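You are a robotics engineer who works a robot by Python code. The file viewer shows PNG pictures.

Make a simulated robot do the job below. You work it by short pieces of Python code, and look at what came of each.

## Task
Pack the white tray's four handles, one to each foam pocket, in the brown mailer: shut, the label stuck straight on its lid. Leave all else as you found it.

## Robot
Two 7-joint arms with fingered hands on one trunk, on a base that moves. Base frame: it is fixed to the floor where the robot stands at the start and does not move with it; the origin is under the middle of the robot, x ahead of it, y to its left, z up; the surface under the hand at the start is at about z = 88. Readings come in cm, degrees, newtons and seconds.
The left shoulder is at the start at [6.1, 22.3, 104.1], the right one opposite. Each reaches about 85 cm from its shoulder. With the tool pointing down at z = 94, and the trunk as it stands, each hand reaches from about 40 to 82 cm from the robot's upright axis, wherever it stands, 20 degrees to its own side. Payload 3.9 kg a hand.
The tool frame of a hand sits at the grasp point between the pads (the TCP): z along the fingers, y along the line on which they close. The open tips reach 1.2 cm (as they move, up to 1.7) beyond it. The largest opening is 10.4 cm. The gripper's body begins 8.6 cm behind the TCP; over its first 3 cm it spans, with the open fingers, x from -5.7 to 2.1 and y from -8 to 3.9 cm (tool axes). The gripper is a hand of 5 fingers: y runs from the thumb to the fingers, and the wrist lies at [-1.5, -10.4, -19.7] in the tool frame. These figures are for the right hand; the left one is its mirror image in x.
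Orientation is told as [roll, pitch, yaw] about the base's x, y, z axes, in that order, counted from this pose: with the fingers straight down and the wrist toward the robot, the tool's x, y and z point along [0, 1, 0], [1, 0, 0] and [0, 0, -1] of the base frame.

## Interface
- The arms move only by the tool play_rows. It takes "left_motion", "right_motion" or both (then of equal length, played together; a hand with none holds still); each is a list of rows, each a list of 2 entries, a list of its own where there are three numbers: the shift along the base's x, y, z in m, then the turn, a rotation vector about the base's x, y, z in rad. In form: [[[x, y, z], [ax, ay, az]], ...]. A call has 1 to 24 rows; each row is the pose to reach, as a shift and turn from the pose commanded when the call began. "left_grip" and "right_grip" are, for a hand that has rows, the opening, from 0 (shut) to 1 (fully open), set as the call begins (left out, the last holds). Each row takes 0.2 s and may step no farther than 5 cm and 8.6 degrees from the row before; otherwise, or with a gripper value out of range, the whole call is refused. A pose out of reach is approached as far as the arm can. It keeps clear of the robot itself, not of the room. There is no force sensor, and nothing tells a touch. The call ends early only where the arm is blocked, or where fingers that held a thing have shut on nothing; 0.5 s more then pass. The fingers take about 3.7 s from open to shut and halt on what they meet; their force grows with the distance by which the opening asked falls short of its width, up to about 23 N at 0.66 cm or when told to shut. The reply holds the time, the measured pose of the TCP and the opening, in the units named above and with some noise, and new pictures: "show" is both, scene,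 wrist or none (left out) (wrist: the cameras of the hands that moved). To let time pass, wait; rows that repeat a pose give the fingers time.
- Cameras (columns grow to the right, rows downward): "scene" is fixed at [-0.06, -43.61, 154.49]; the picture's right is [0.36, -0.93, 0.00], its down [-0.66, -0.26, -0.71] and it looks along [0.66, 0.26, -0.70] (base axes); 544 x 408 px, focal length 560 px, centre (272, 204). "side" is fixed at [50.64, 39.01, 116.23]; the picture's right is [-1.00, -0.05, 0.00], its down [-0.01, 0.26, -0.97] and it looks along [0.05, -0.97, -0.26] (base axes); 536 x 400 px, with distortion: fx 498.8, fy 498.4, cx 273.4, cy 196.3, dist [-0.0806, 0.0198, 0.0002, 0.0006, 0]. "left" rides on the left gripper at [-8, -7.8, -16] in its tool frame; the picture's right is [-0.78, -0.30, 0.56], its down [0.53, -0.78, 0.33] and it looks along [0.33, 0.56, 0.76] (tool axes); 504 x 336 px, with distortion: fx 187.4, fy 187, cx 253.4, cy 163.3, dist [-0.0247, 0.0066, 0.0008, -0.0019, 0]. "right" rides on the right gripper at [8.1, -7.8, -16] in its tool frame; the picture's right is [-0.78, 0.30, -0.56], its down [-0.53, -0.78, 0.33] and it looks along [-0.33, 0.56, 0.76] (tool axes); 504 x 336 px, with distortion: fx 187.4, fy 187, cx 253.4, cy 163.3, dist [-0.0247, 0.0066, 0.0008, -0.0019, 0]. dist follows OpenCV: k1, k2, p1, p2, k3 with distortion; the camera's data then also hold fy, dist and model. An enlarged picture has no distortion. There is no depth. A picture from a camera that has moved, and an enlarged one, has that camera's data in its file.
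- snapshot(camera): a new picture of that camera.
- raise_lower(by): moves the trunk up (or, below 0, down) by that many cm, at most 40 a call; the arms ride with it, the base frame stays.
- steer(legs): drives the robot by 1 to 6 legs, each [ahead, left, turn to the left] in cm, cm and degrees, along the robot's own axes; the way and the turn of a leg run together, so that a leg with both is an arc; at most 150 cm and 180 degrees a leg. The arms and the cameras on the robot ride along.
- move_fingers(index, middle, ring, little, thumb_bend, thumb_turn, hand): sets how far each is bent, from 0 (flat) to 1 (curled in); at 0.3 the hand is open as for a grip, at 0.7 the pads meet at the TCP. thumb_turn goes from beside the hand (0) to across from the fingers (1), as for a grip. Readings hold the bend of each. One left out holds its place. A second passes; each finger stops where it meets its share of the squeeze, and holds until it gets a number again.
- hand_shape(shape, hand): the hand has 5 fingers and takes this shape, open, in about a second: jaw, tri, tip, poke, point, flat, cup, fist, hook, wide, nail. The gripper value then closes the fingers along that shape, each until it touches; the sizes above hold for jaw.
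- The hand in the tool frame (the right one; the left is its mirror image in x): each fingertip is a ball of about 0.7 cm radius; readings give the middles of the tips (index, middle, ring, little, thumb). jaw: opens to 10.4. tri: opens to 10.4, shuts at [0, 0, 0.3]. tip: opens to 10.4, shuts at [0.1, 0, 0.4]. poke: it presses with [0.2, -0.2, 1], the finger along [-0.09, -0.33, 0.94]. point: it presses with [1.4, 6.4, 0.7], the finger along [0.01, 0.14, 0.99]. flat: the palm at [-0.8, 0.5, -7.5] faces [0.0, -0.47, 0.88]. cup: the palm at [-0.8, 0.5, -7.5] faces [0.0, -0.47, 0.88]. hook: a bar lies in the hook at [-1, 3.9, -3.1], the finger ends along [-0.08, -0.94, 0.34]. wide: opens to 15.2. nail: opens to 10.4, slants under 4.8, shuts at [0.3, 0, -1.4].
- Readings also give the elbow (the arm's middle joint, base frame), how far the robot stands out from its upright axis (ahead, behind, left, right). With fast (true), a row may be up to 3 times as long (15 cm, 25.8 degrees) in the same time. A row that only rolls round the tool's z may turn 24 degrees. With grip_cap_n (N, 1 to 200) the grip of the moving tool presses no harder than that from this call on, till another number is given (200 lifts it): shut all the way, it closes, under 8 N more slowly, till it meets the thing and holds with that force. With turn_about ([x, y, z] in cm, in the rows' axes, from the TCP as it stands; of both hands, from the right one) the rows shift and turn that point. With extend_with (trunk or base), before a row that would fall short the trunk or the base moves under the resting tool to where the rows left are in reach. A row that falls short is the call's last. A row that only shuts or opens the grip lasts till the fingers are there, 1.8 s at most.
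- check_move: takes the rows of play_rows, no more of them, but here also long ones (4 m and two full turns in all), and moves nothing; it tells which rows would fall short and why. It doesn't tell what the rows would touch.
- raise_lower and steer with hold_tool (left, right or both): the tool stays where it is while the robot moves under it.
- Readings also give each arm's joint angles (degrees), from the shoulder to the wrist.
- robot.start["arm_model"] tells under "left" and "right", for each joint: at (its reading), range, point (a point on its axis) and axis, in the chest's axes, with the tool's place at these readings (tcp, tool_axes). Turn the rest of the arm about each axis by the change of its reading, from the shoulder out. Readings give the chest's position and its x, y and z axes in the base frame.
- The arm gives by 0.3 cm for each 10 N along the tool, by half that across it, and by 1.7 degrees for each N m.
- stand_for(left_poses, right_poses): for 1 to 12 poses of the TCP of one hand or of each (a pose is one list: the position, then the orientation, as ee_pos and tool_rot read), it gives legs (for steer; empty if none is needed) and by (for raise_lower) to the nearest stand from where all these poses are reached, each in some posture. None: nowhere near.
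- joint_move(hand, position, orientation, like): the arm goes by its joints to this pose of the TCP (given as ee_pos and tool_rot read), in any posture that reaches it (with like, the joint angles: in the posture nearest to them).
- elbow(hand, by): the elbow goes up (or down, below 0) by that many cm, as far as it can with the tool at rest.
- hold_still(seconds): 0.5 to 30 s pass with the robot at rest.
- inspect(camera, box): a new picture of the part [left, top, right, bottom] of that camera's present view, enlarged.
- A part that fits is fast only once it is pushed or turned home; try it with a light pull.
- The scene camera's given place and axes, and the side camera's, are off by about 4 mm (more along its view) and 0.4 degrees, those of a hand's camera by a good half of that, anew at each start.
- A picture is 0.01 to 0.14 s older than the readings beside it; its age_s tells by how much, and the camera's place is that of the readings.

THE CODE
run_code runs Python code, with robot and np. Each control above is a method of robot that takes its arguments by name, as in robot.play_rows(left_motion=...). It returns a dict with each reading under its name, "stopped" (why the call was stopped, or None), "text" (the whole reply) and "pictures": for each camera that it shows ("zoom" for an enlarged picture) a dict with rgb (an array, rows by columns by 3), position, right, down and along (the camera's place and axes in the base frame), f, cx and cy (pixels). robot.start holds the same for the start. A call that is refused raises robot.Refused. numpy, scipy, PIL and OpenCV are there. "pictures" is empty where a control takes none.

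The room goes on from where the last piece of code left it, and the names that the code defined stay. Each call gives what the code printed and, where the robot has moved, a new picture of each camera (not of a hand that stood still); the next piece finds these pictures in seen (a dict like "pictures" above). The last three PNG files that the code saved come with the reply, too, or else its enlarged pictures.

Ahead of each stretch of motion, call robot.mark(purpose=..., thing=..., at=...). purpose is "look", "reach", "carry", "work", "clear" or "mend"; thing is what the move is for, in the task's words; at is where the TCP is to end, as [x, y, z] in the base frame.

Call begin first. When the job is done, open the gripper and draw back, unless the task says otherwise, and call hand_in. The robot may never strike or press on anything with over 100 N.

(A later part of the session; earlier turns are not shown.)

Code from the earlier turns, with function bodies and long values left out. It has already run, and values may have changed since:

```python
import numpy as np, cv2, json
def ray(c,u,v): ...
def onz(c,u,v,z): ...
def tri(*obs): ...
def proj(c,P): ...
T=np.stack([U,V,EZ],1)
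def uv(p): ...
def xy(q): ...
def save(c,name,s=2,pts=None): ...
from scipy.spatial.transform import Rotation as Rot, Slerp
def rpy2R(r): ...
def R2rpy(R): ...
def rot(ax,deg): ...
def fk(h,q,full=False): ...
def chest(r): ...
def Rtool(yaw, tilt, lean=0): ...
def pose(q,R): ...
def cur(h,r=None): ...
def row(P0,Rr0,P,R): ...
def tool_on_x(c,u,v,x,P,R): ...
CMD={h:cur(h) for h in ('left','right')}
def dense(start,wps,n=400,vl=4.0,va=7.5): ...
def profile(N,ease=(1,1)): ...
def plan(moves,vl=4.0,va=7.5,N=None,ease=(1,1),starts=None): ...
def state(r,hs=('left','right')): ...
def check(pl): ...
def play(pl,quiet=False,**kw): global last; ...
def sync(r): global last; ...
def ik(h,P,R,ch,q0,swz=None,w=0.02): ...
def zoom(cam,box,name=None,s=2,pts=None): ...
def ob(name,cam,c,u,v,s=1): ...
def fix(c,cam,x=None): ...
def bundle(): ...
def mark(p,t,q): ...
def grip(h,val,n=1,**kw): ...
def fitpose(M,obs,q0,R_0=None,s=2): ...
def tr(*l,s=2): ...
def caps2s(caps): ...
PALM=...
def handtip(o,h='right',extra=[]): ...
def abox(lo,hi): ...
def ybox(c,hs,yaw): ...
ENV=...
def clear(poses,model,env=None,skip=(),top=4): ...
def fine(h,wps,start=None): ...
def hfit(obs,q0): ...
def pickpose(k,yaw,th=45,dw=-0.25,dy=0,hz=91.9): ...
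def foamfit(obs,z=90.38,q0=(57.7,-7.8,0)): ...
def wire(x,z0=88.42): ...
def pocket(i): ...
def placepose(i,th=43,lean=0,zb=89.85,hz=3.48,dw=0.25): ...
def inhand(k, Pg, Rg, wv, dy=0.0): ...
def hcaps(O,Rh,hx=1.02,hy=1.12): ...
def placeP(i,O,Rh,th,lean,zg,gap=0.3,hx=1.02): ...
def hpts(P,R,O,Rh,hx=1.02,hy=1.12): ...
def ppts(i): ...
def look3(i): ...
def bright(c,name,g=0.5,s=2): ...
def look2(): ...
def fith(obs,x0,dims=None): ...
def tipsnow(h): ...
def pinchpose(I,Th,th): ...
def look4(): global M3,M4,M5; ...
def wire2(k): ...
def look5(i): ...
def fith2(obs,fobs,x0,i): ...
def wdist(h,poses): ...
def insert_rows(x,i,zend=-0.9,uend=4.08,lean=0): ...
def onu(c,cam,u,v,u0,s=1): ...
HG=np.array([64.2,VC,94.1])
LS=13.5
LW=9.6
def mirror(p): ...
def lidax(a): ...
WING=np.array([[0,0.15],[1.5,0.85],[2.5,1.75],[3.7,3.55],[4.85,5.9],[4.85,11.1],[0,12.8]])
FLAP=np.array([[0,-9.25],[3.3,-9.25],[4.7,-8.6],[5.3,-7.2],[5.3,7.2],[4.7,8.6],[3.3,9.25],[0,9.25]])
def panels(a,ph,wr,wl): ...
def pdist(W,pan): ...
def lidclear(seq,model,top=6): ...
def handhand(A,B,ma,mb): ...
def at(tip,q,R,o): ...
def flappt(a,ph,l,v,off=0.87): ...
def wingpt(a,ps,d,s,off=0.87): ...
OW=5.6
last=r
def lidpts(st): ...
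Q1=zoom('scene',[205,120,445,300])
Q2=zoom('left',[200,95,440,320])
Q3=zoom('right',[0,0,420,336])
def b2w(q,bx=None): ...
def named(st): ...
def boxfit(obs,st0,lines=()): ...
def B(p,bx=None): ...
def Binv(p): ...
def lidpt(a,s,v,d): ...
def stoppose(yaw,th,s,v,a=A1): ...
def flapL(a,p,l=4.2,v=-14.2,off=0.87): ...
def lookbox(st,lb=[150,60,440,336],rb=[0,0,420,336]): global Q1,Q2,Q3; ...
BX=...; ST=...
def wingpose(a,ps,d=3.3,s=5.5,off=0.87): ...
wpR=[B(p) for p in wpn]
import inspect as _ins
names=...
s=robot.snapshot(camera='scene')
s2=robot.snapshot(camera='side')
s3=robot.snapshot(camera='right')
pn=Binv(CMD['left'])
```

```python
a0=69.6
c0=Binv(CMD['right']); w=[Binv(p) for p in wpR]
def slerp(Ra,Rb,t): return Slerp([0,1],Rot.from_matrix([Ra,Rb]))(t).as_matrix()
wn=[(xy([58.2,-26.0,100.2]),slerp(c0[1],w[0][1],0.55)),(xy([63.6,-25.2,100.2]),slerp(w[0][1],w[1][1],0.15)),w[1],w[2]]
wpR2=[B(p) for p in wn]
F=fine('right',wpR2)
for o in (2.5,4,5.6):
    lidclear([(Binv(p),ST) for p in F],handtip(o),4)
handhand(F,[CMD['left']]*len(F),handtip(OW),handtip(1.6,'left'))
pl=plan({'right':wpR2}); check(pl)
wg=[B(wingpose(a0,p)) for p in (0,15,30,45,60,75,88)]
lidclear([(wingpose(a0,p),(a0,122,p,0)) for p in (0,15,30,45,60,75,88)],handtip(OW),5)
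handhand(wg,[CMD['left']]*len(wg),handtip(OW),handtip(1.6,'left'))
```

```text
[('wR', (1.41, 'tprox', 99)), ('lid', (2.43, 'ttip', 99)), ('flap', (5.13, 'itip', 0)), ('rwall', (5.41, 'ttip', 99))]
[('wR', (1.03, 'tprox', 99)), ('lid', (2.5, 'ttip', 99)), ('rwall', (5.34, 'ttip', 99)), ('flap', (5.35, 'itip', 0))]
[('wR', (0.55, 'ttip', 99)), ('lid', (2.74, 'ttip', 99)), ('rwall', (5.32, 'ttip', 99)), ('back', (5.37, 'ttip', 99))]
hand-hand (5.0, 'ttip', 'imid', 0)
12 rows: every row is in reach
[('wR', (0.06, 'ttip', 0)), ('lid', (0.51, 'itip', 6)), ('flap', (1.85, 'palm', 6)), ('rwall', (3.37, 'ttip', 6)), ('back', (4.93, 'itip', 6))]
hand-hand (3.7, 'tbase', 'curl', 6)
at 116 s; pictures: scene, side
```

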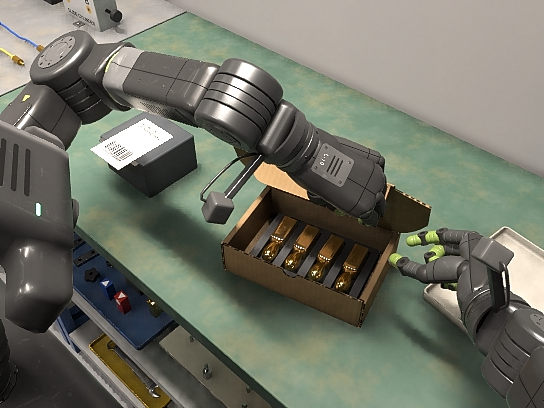

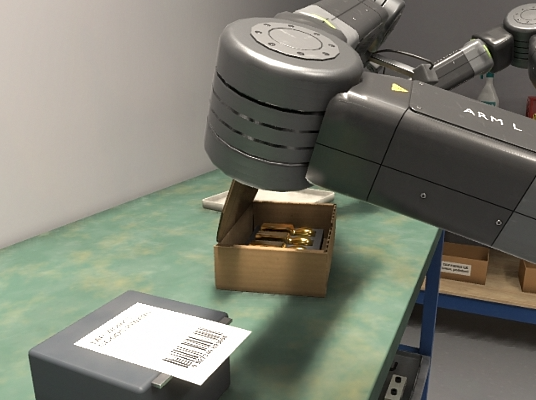

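```python
mark('reach',"mailer's right side wing",uv(wpR2[-1][0]))
r=play(pl,right_grip=OW/10.4)
lookbox(ST)
print(tipsnow('right'))
```

```text
t 119.4 stopped None
right uv [ 70.24 -16.15 100.94] err [-0.08  0.12  0.09] roterr 0.3 open 5.5 tip bend [0.48, 0.93, 0.95, 0.96, 0.51, 1.0] 
  tips [[-0.02, 3.49, 0.37], [-0.84, -0.36, -4.72], [-2.51, -0.7, -5.51], [-3.65, -0.74, -6.17], [-0.03, -3.59, 0.25]] 
  q [-50.4, 146.5, 61.7, 71.2, -21.0, 53.5, 137.1] elbow [ 41.55 -45.87 116.92]
chest [ 12.49  -7.23 104.85] base [6.86, -10.62, -21.5]
[[ 71.8  -13.1  101.3 ]
 [ 71.29 -18.35 105.  ]
 [ 72.62 -19.55 105.3 ]
 [ 73.58 -20.35 105.7 ]
 [ 68.61 -19.19  99.7 ]]
at 119 s; pictures: scene, right, side, a.png, b.png, c.png
```

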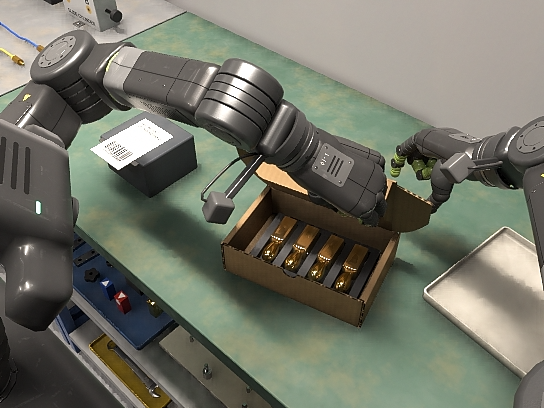

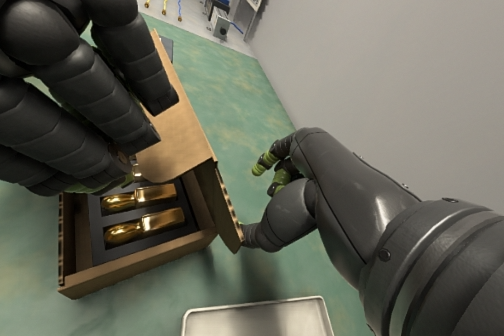

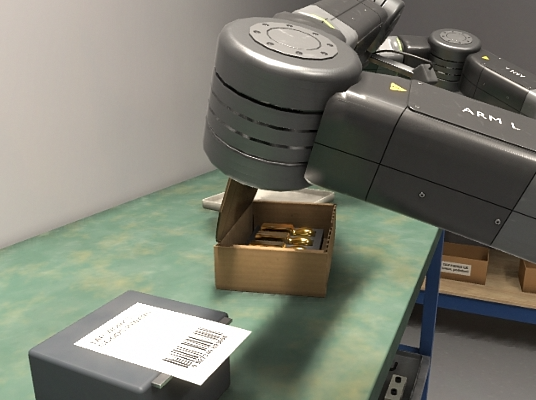

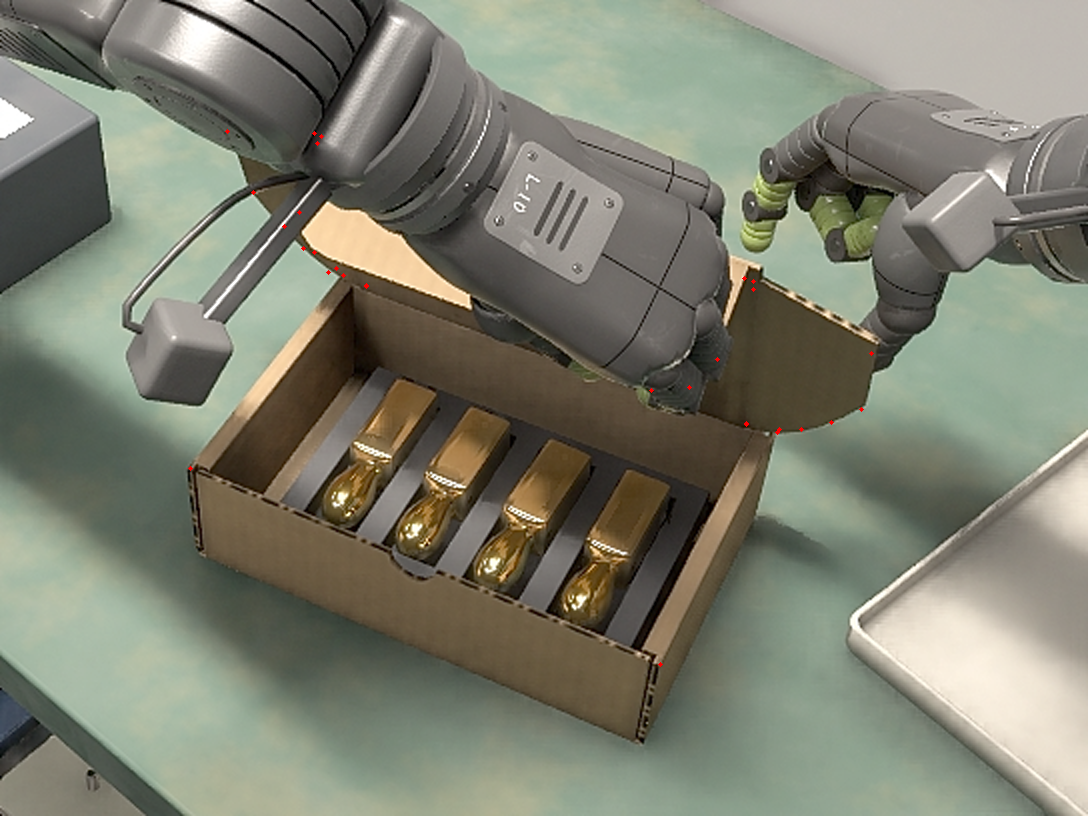

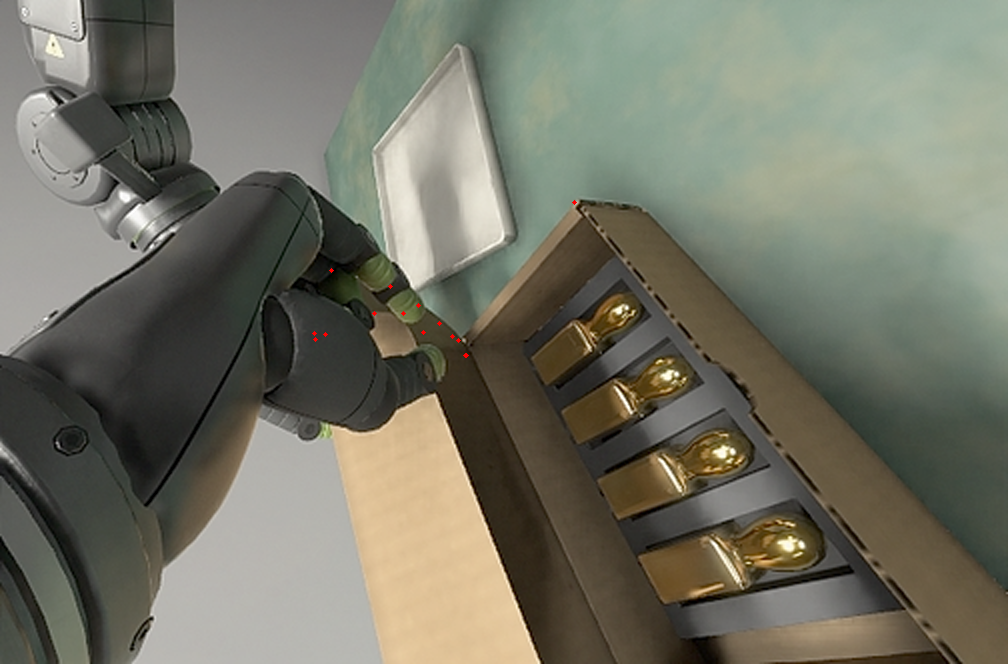

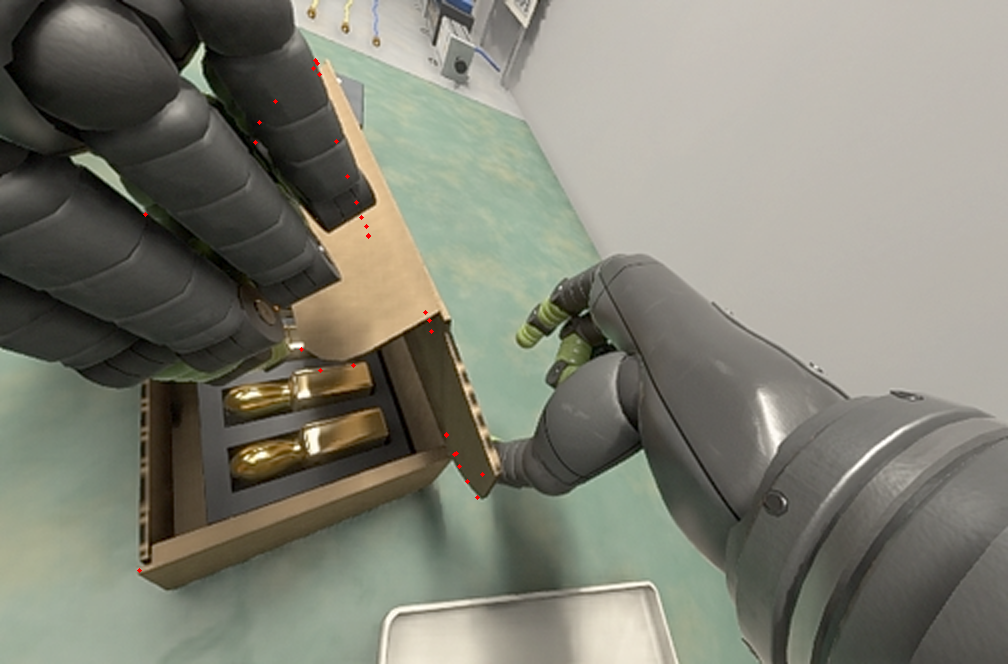

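```python
a0=70.5
wg=[B(wingpose(a0,p)) for p in (0,15,30,45,60,75,88)]
pl=plan({'right':wg},vl=1.0); ok=check(pl)
pl1={'right':pl['right'][:4]}; pl2={'right':pl['right'][4:]}
print(len(pl['right']))
if ok:
    mark('work',"mailer's right side wing",uv(wg[-1][0]))
    r=play(pl1)
    print(uv(Binv(CMD['right'])[0]))
    lookbox([a0,121,45,0])
```

```text
7 rows: every row is in reach
7
t 120.7 stopped None
right uv [ 67.21 -16.43  99.76] err [0.04 0.02 0.07] roterr 0.5 open 5.92 tip bend [0.48, 0.93, 0.95, 0.96, 0.46, 1.0] 
  tips [[-0.02, 3.49, 0.37], [-0.84, -0.36, -4.72], [-2.51, -0.7, -5.51], [-3.65, -0.74, -6.17], [-0.23, -3.71, 0.25]] 
  q [-50.1, 143.7, 60.9, 76.2, -19.2, 54.8, 137.3] elbow [ 40.9  -47.39 116.8 ]
chest [ 12.52  -7.25 104.84] base [6.87, -10.62, -21.5]
[ 62.66 -17.68  99.69]
at 121 s; pictures: scene, right, side, a.png, b.png, c.png
```

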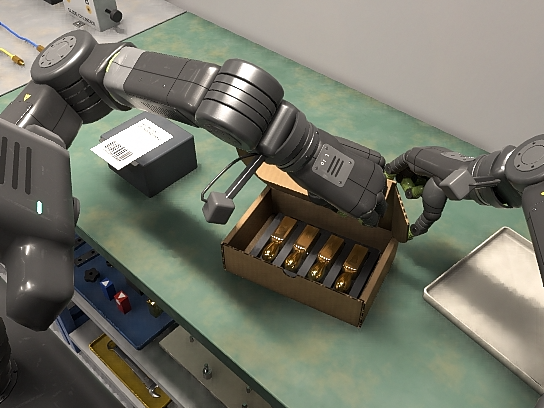

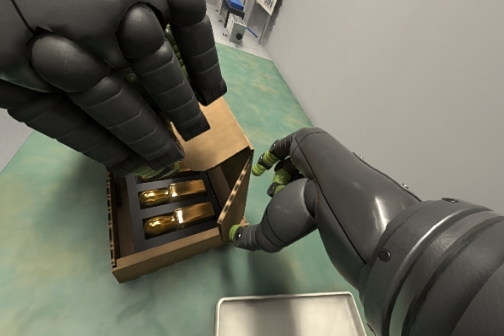

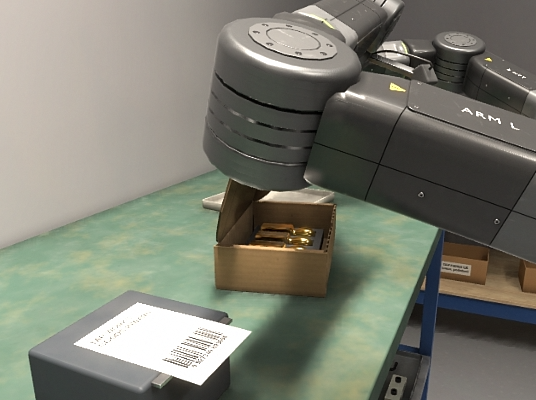

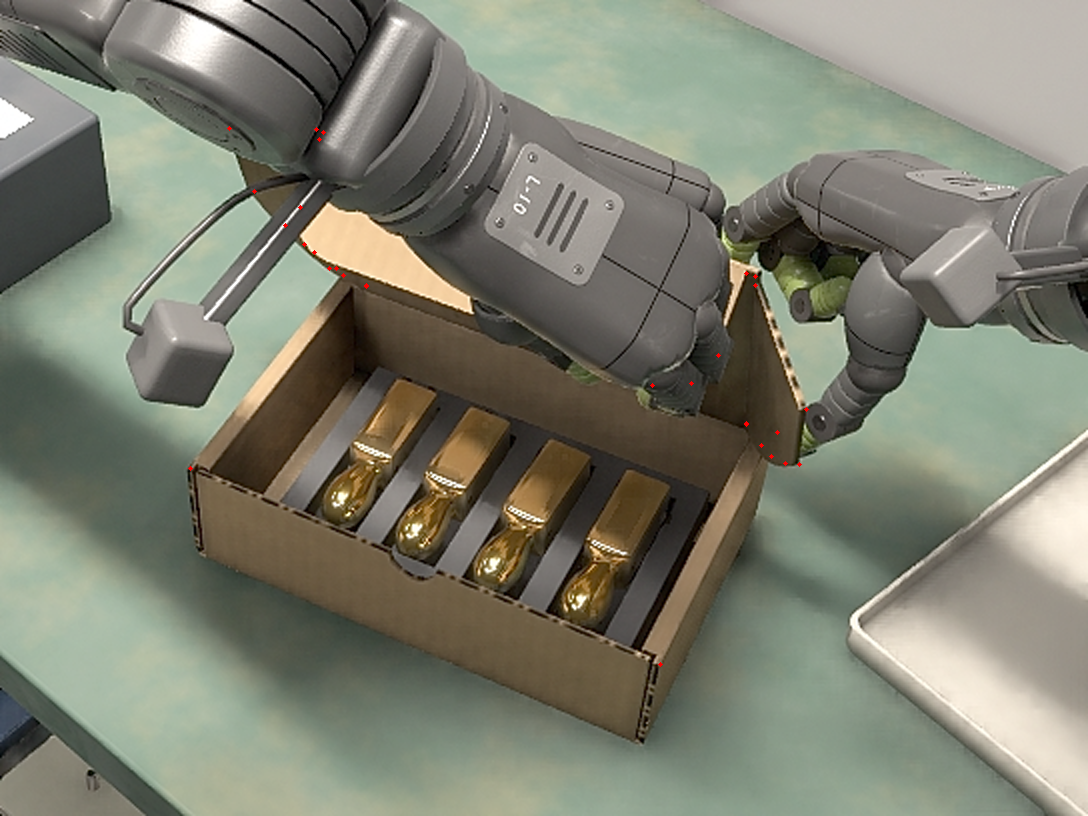

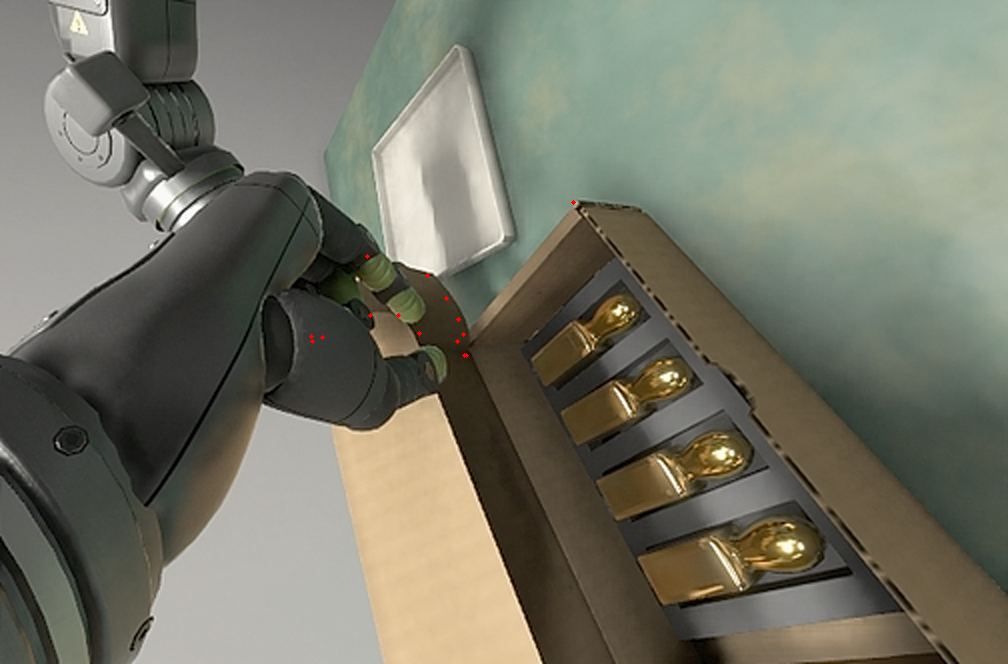

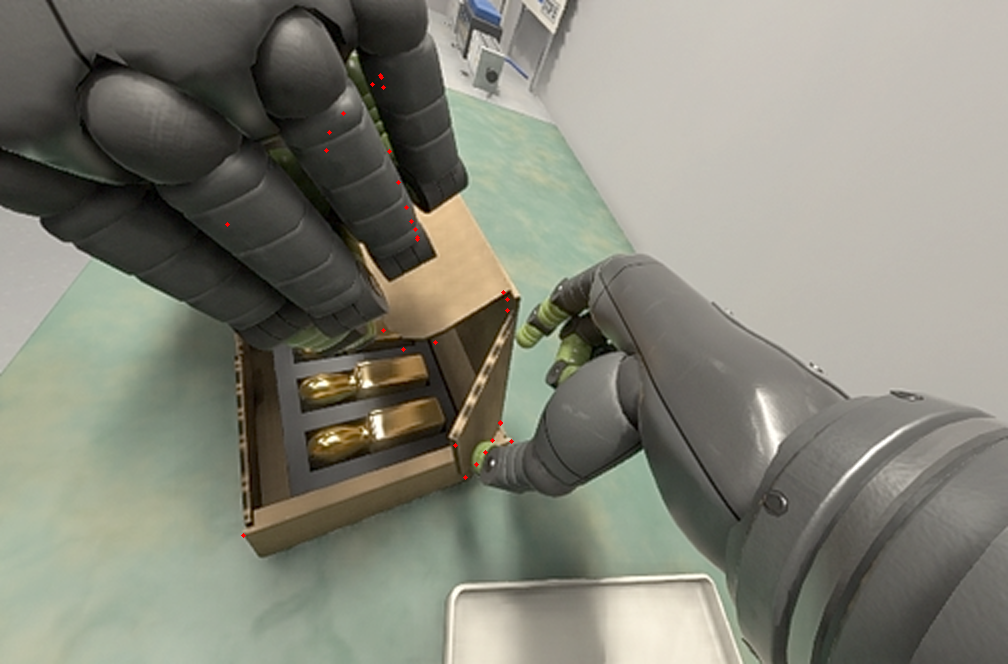

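```python
wg=[B(wingpose(a0,p)) for p in (62,76,90)]
pl=plan({'right':wg},vl=1.0)
mark('work',"mailer's right side wing",uv(wg[-1][0]))
r=play(pl)
lookbox([a0,121,88,0])
```

```text
t 122.4 stopped None
right uv [ 65.42 -14.9   99.22] err [-0.14  0.03 -0.04] roterr 0.2 open 6.09 tip bend [0.48, 0.93, 0.95, 0.96, 0.45, 0.99] 
  tips [[-0.02, 3.49, 0.37], [-0.84, -0.36, -4.72], [-2.51, -0.7, -5.51], [-3.65, -0.74, -6.17], [0.24, -3.83, 0.42]] 
  q [-50.4, 143.7, 60.9, 79.0, -17.4, 54.1, 138.4] elbow [ 40.55 -47.19 116.66]
chest [ 12.5   -7.25 104.85] base [6.86, -10.62, -21.5]
at 122 s; pictures: scene, right, side, a.png, b.png, c.png
```

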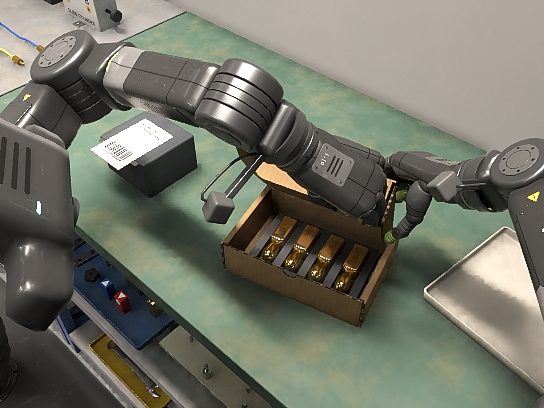

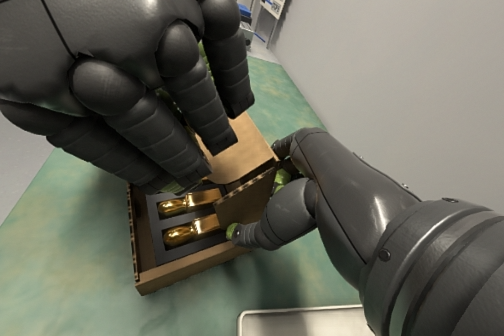

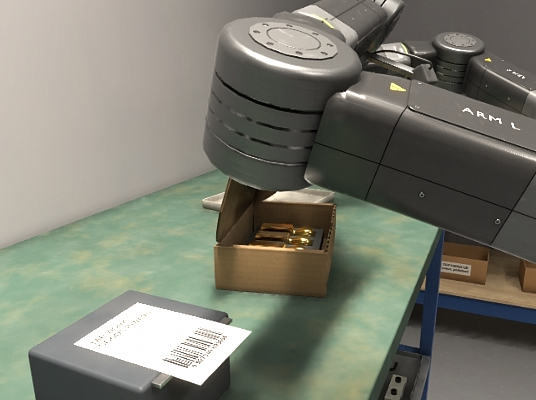

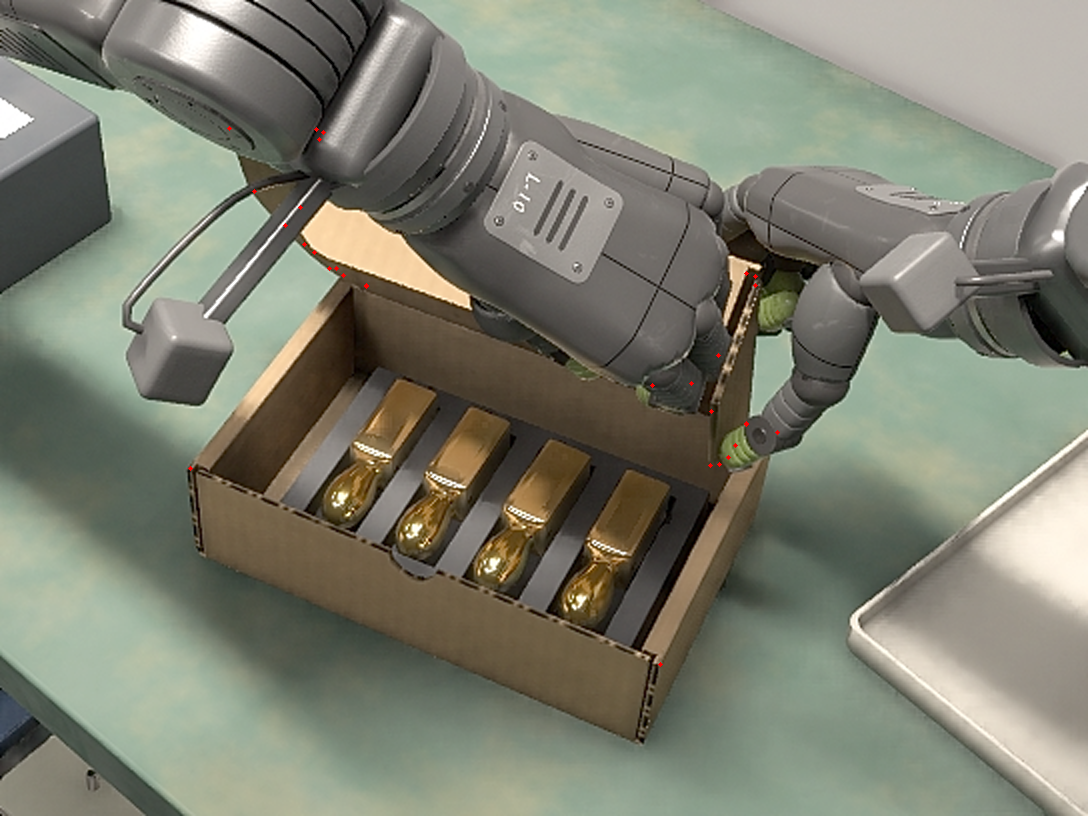

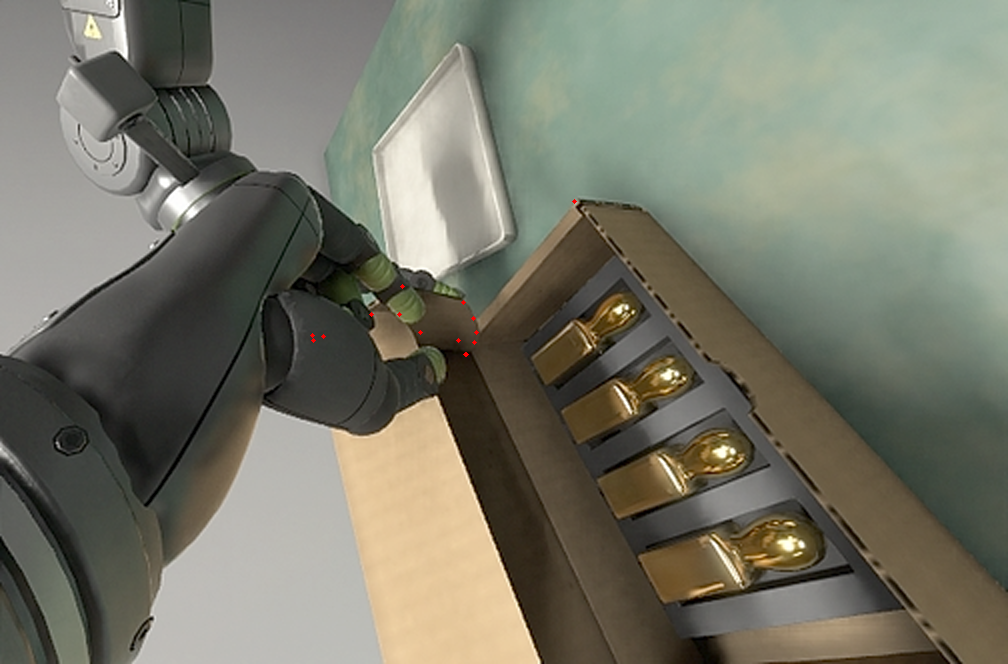

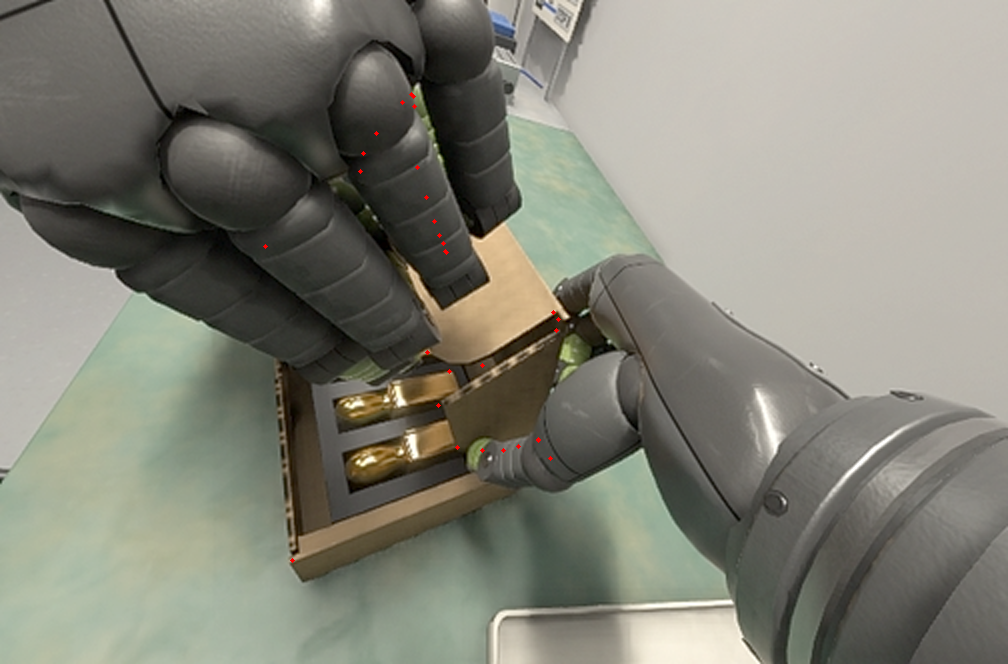

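```python
ST=np.array([70.5,121,85,0.])
c0=Binv(CMD['left']); e=mirror(wingpose(a0,0,d=3.5,s=5.4,off=1.5))
print(uv(e[0]))
wn=[(xy([52.4,-11.5,105.2]),slerp(c0[1],e[1],0.06)),(xy([53.0,-2,108.0]),slerp(c0[1],e[1],0.42)),(xy([60.5,5.5,108.3]),slerp(c0[1],e[1],0.8)),(xy([65.7,4.0,104.2]),e[1]),e]
wpL=[B(p) for p in wn]; F=fine('left',wpL)
for st in ([70.5,120,85,0],[72,90,85,0],[73,60,85,0],[73,30,85,0]):
    lidclear([(Binv(p),st) for p in F[12:]],handtip(OW,'left'),4)
lidclear([(Binv(p),ST) for p in F[:12]],handtip(2,'left'),4)
handhand(F,[CMD['right']]*len(F),handtip(OW,'left'),handtip(OW))
pl=plan({'left':wpL}); check(pl)
wgL=[B(mirror(wingpose(a0,p,d=3.5-p*0.002,s=5.4))) for p in (0,15,30,45,60,75,90)]
handhand(wgL,[CMD['right']]*len(wgL),handtip(OW,'left'),handtip(OW))
check({'left':pl['left'][::2]+wgL+[B(mirror(wingpose(a,95))) for a in (60,50,42)]})
```

```text
[ 66.07   2.98 100.8 ]
[('wL', (0.69, 'ttip', 87)), ('lid', (1.04, 'itip', 51)), ('flap', (1.05, 'itip', 50)), ('wR', (4.41, 'itip', 0))]
[('wL', (0.54, 'tprox', 87)), ('lid', (0.94, 'itip', 52)), ('flap', (0.97, 'itip', 51)), ('wR', (4.48, 'itip', 0))]
[('flap', (-0.62, 'itip', 35)), ('wL', (0.38, 'ttip', 70)), ('lid', (0.88, 'itip', 52)), ('wR', (4.54, 'itip', 0))]
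[('flap', (-0.81, 'itip', 46)), ('wL', (0.38, 'ttip', 70)), ('lid', (0.88, 'itip', 52)), ('wR', (4.54, 'itip', 0))]
[('flap', (0.63, 'ttip', 0)), ('wR', (1.41, 'itip', 0)), ('lid', (3.24, 'curl', 0)), ('rwall', (9.06, 'itip', 0))]
hand-hand (3.6, 'itip', 'tbase', 0)
12 rows: every row is in reach
hand-hand (9.4, 'itip', 'itip', 6)
16 rows: every row is in reach
at 122 s; pictures: scene, side
```

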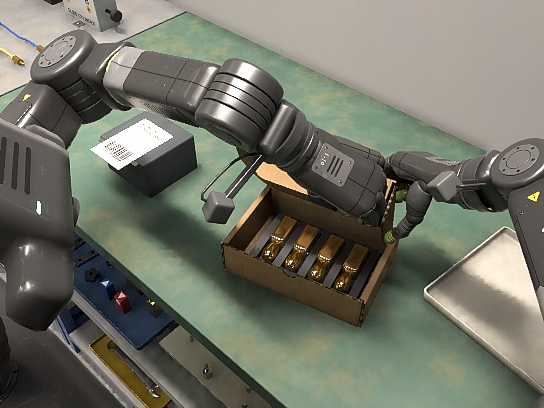

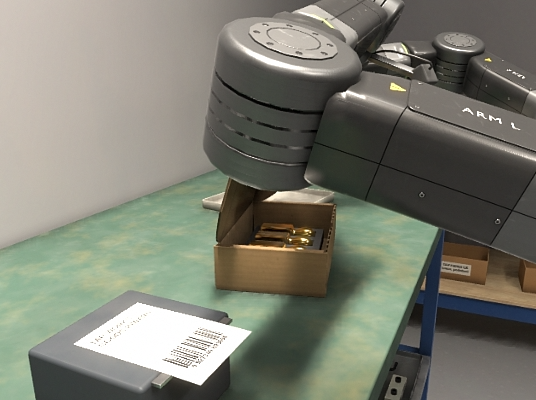

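```python
wn=[(xy([52.0,-11.5,105.4]),slerp(c0[1],e[1],0.06)),(xy([52.0,-2,109.5]),slerp(c0[1],e[1],0.42)),(xy([60.5,6.5,110.3]),slerp(c0[1],e[1],0.8)),(xy([66.4,4.5,105.2]),e[1]),e]
wpL=[B(p) for p in wn]; F=fine('left',wpL)
for st in ([72,90,85,0],[73,60,85,0],[73,30,85,0]):
    lidclear([(Binv(p),st) for p in F[12:]],handtip(OW,'left'),4)
pl=plan({'left':wpL})
if check(pl):
    mark('reach',"mailer's left side wing",uv(wpL[-1][0]))
    r=play(pl,left_grip=OW/10.4,grip_cap_n=12)
    lookbox([a0,95,85,0],lb=[84,0,504,336])
```

```text
[('wL', (0.54, 'tprox', 87)), ('flap', (2.12, 'itip', 0)), ('lid', (2.95, 'ttip', 87)), ('wR', (4.87, 'itip', 0))]
[('wL', (0.41, 'tprox', 87)), ('flap', (1.17, 'itip', 35)), ('lid', (2.92, 'ttip', 87)), ('wR', (4.94, 'itip', 0))]
[('flap', (-0.8, 'itip', 40)), ('wL', (0.41, 'tprox', 87)), ('lid', (2.92, 'ttip', 87)), ('wR', (4.94, 'itip', 0))]
12 rows: every row is in reach
t 126.0 stopped None
left uv [ 65.48   4.29 100.87] err [ 0.11 -0.12  0.07] roterr 0.2 open 5.46 tip bend [0.48, 0.93, 0.95, 0.96, 0.49, 1.0] 
  tips [[0.08, 3.5, 0.36], [0.87, -0.35, -4.77], [2.48, -0.74, -5.47], [3.62, -0.8, -6.23], [-0.01, -3.61, 0.25]] 
  q [98.7, 48.9, -64.1, 103.1, 88.0, -62.6, 24.6] elbow [ 38.82  38.73 104.42]
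chest [ 12.52  -7.28 104.81] base [6.86, -10.62, -21.5]
at 126 s; pictures: scene, right, left, side, a.png, b.png, c.png
```

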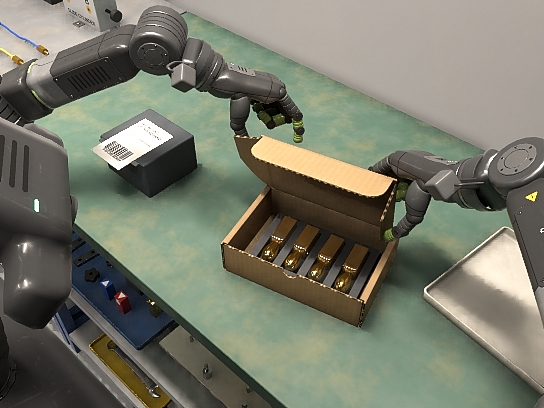

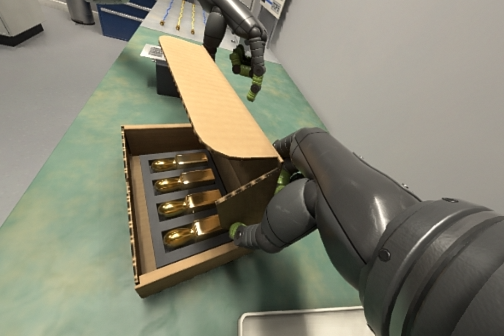

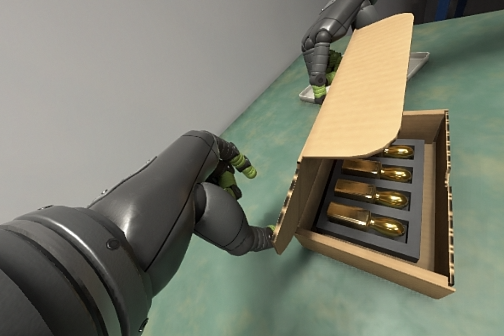

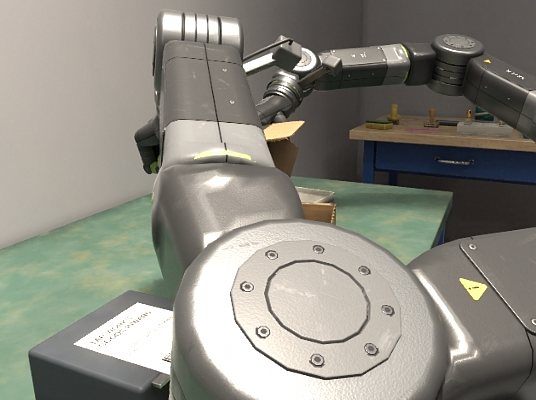

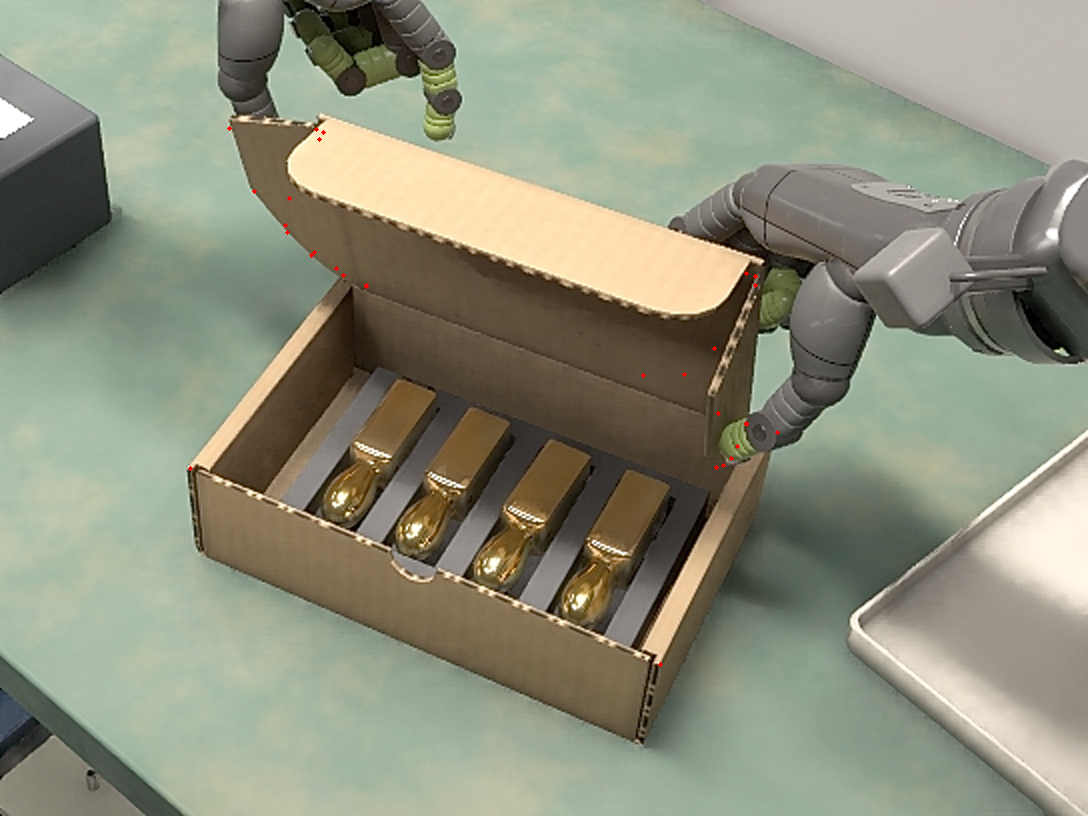

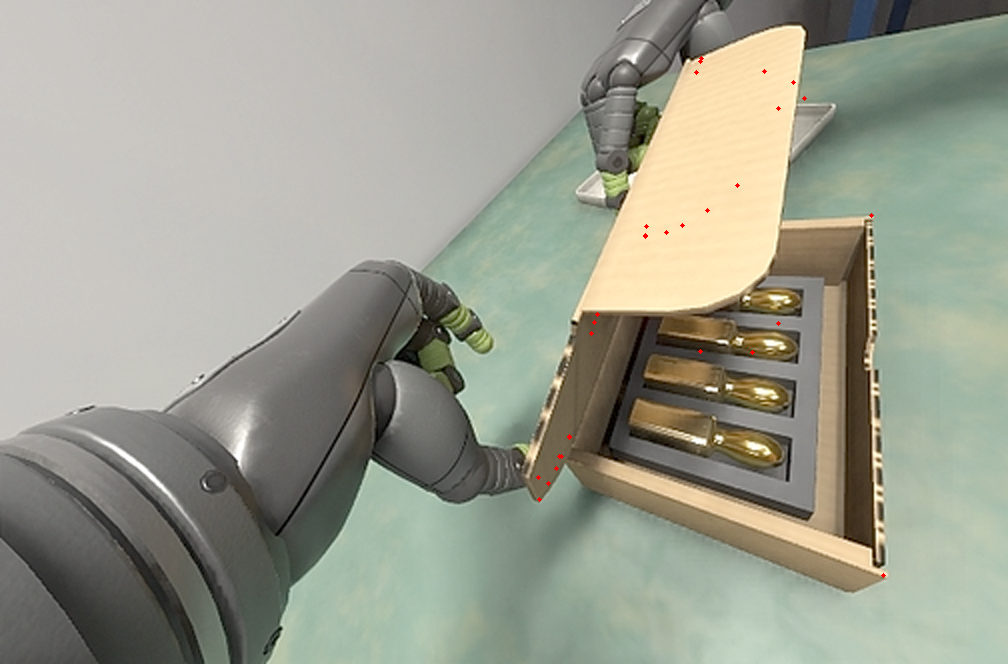

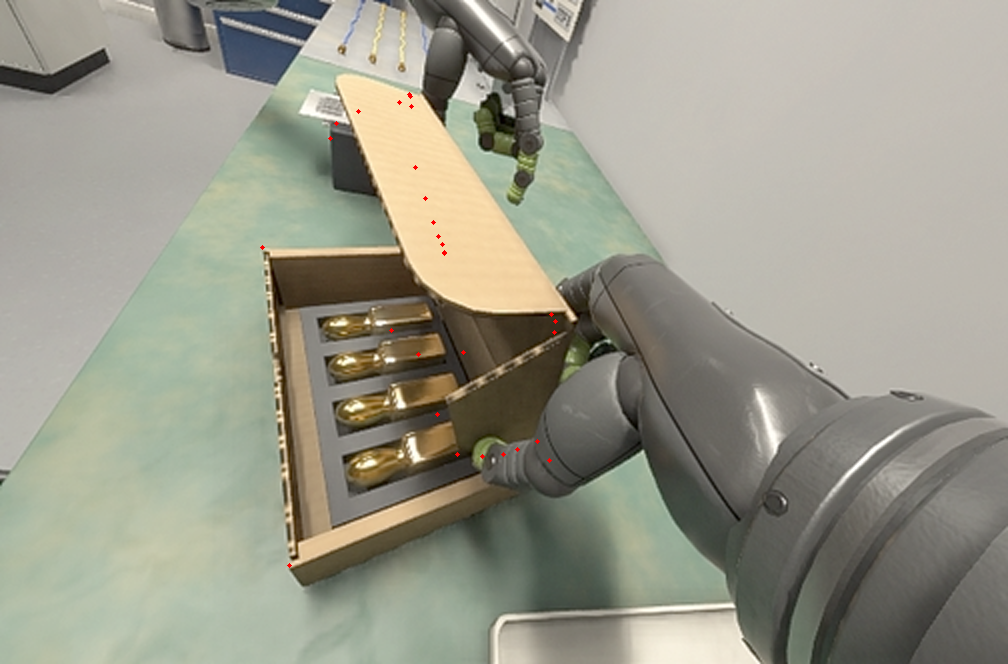

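```python
obs=[('scene',Q1,'FLt',190,469),('scene',Q1,'FRt',659,662),('scene',Q1,'FRb',642,744),('scene',Q1,'FLb',198,550),
('scene',Q1,'lidL',321,119),('scene',Q1,'lidR',762,264),('scene',Q1,'wL1',231,119),('scene',Q1,'wR1',711,397),
('left',Q2,'lidL',575,321),('left',Q2,'wL1',526,478),('left',Q2,'wL2',537,501),('left',Q2,'FLt',882,576),('left',Q2,'FRt',869,217),
('right',Q3,'lidR',573,321),('right',Q3,'wR1',448,401),('right',Q3,'FRt',291,567),('right',Q3,'FLt',265,250)]
lines=[('scene',Q1,420,233),('scene',Q1,600,297),('left',Q2,800,100),('left',Q2,783,220),('right',Q3,360,138),('right',Q3,392,222)]
BX,ST=boxfit(obs,np.array([72,60,88,0.]),lines)
print(tipsnow('right'),tipsnow('left'))
state(last)
```

```text
box [ 2.28 -0.31 14.27] lid,flap,wR,wL [73.07 65.35 89.16  2.19] rms 0.82
[[ 66.94 -11.68  99.7 ]
 [ 67.17 -17.18 103.1 ]
 [ 68.56 -18.24 103.3 ]
 [ 69.67 -18.88 103.5 ]
 [ 63.82 -17.96  98.2 ]] [[ 68.18   2.35 101.3 ]
 [ 65.25   6.79 105.  ]
 [ 65.89   8.44 105.3 ]
 [ 66.44   9.51 105.7 ]
 [ 62.5    6.13  99.8 ]]
t 126.0 stopped None
left uv [ 65.48   4.29 100.87] err [ 0.11 -0.12  0.07] roterr 0.2 open 5.46 tip bend [0.48, 0.93, 0.95, 0.96, 0.49, 1.0] 
  tips [[0.08, 3.5, 0.36], [0.87, -0.35, -4.77], [2.48, -0.74, -5.47], [3.62, -0.8, -6.23], [-0.01, -3.61, 0.25]] 
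  q [98.7, 48.9, -64.1, 103.1, 88.0, -62.6, 24.6] elbow [ 38.82  38.73 104.42]
right uv [ 65.41 -14.74  99.23] err [-0.15  0.18 -0.03] roterr 0.3 open 5.63 tip bend [0.48, 0.93, 0.95, 0.96, 0.49, 1.0] 
  tips [[-0.02, 3.49, 0.37], [-0.84, -0.36, -4.72], [-2.51, -0.7, -5.51], [-3.65, -0.74, -6.17], [-0.03, -3.62, 0.31]] 
  q [-51.6, 143.3, 62.7, 79.0, -19.1, 54.3, 139.6] elbow [ 41.01 -47.45 116.27]
chest [ 12.52  -7.28 104.81] base [6.86, -10.62, -21.5]
at 126 s; pictures: scene, side
```

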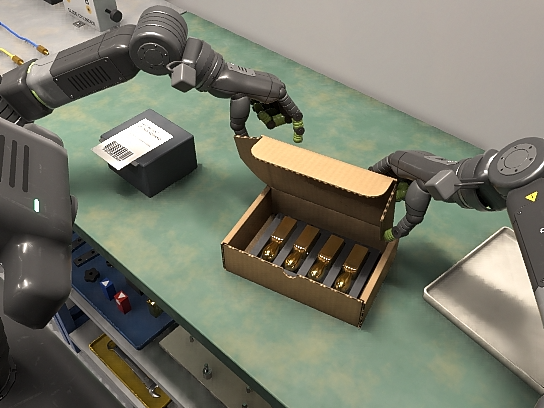

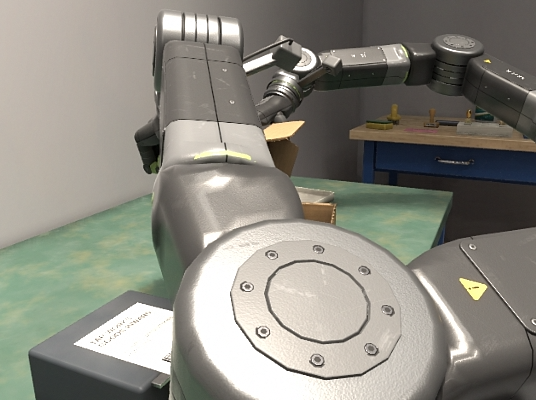

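```python
wgL=[B(mirror(wingpose(a,p,d=3.5-p*0.002,s=5.4+p*0.001))) for a,p in ((72,0),(71.5,15),(71,30),(70.5,45),(70.5,60),(70.5,75),(70.5,90))]
pl=plan({'left':wgL},vl=1.0)
if check(pl):
    mark('work',"mailer's left side wing",uv(wgL[-1][0]))
    r=play(pl)
    lookbox([72,65,88,88],lb=[84,0,504,336])
```

```text
8 rows: every row is in reach
t 128.1 stopped None
left uv [61.72  0.88 99.45] err [0.09 0.13 0.21] roterr 0.4 open 5.81 tip bend [0.48, 0.93, 0.95, 0.96, 0.47, 1.0] 
  tips [[0.08, 3.5, 0.36], [0.87, -0.35, -4.77], [2.48, -0.74, -5.47], [3.62, -0.8, -6.23], [0.18, -3.91, 0.32]] 
  q [96.3, 49.1, -64.4, 108.8, 90.9, -59.0, 29.3] elbow [ 38.84  38.98 103.5 ]
chest [ 12.5   -7.1  104.67] base [6.87, -10.61, -21.5]
at 128 s; pictures: scene, left, side, a.png, b.png, c.png
```

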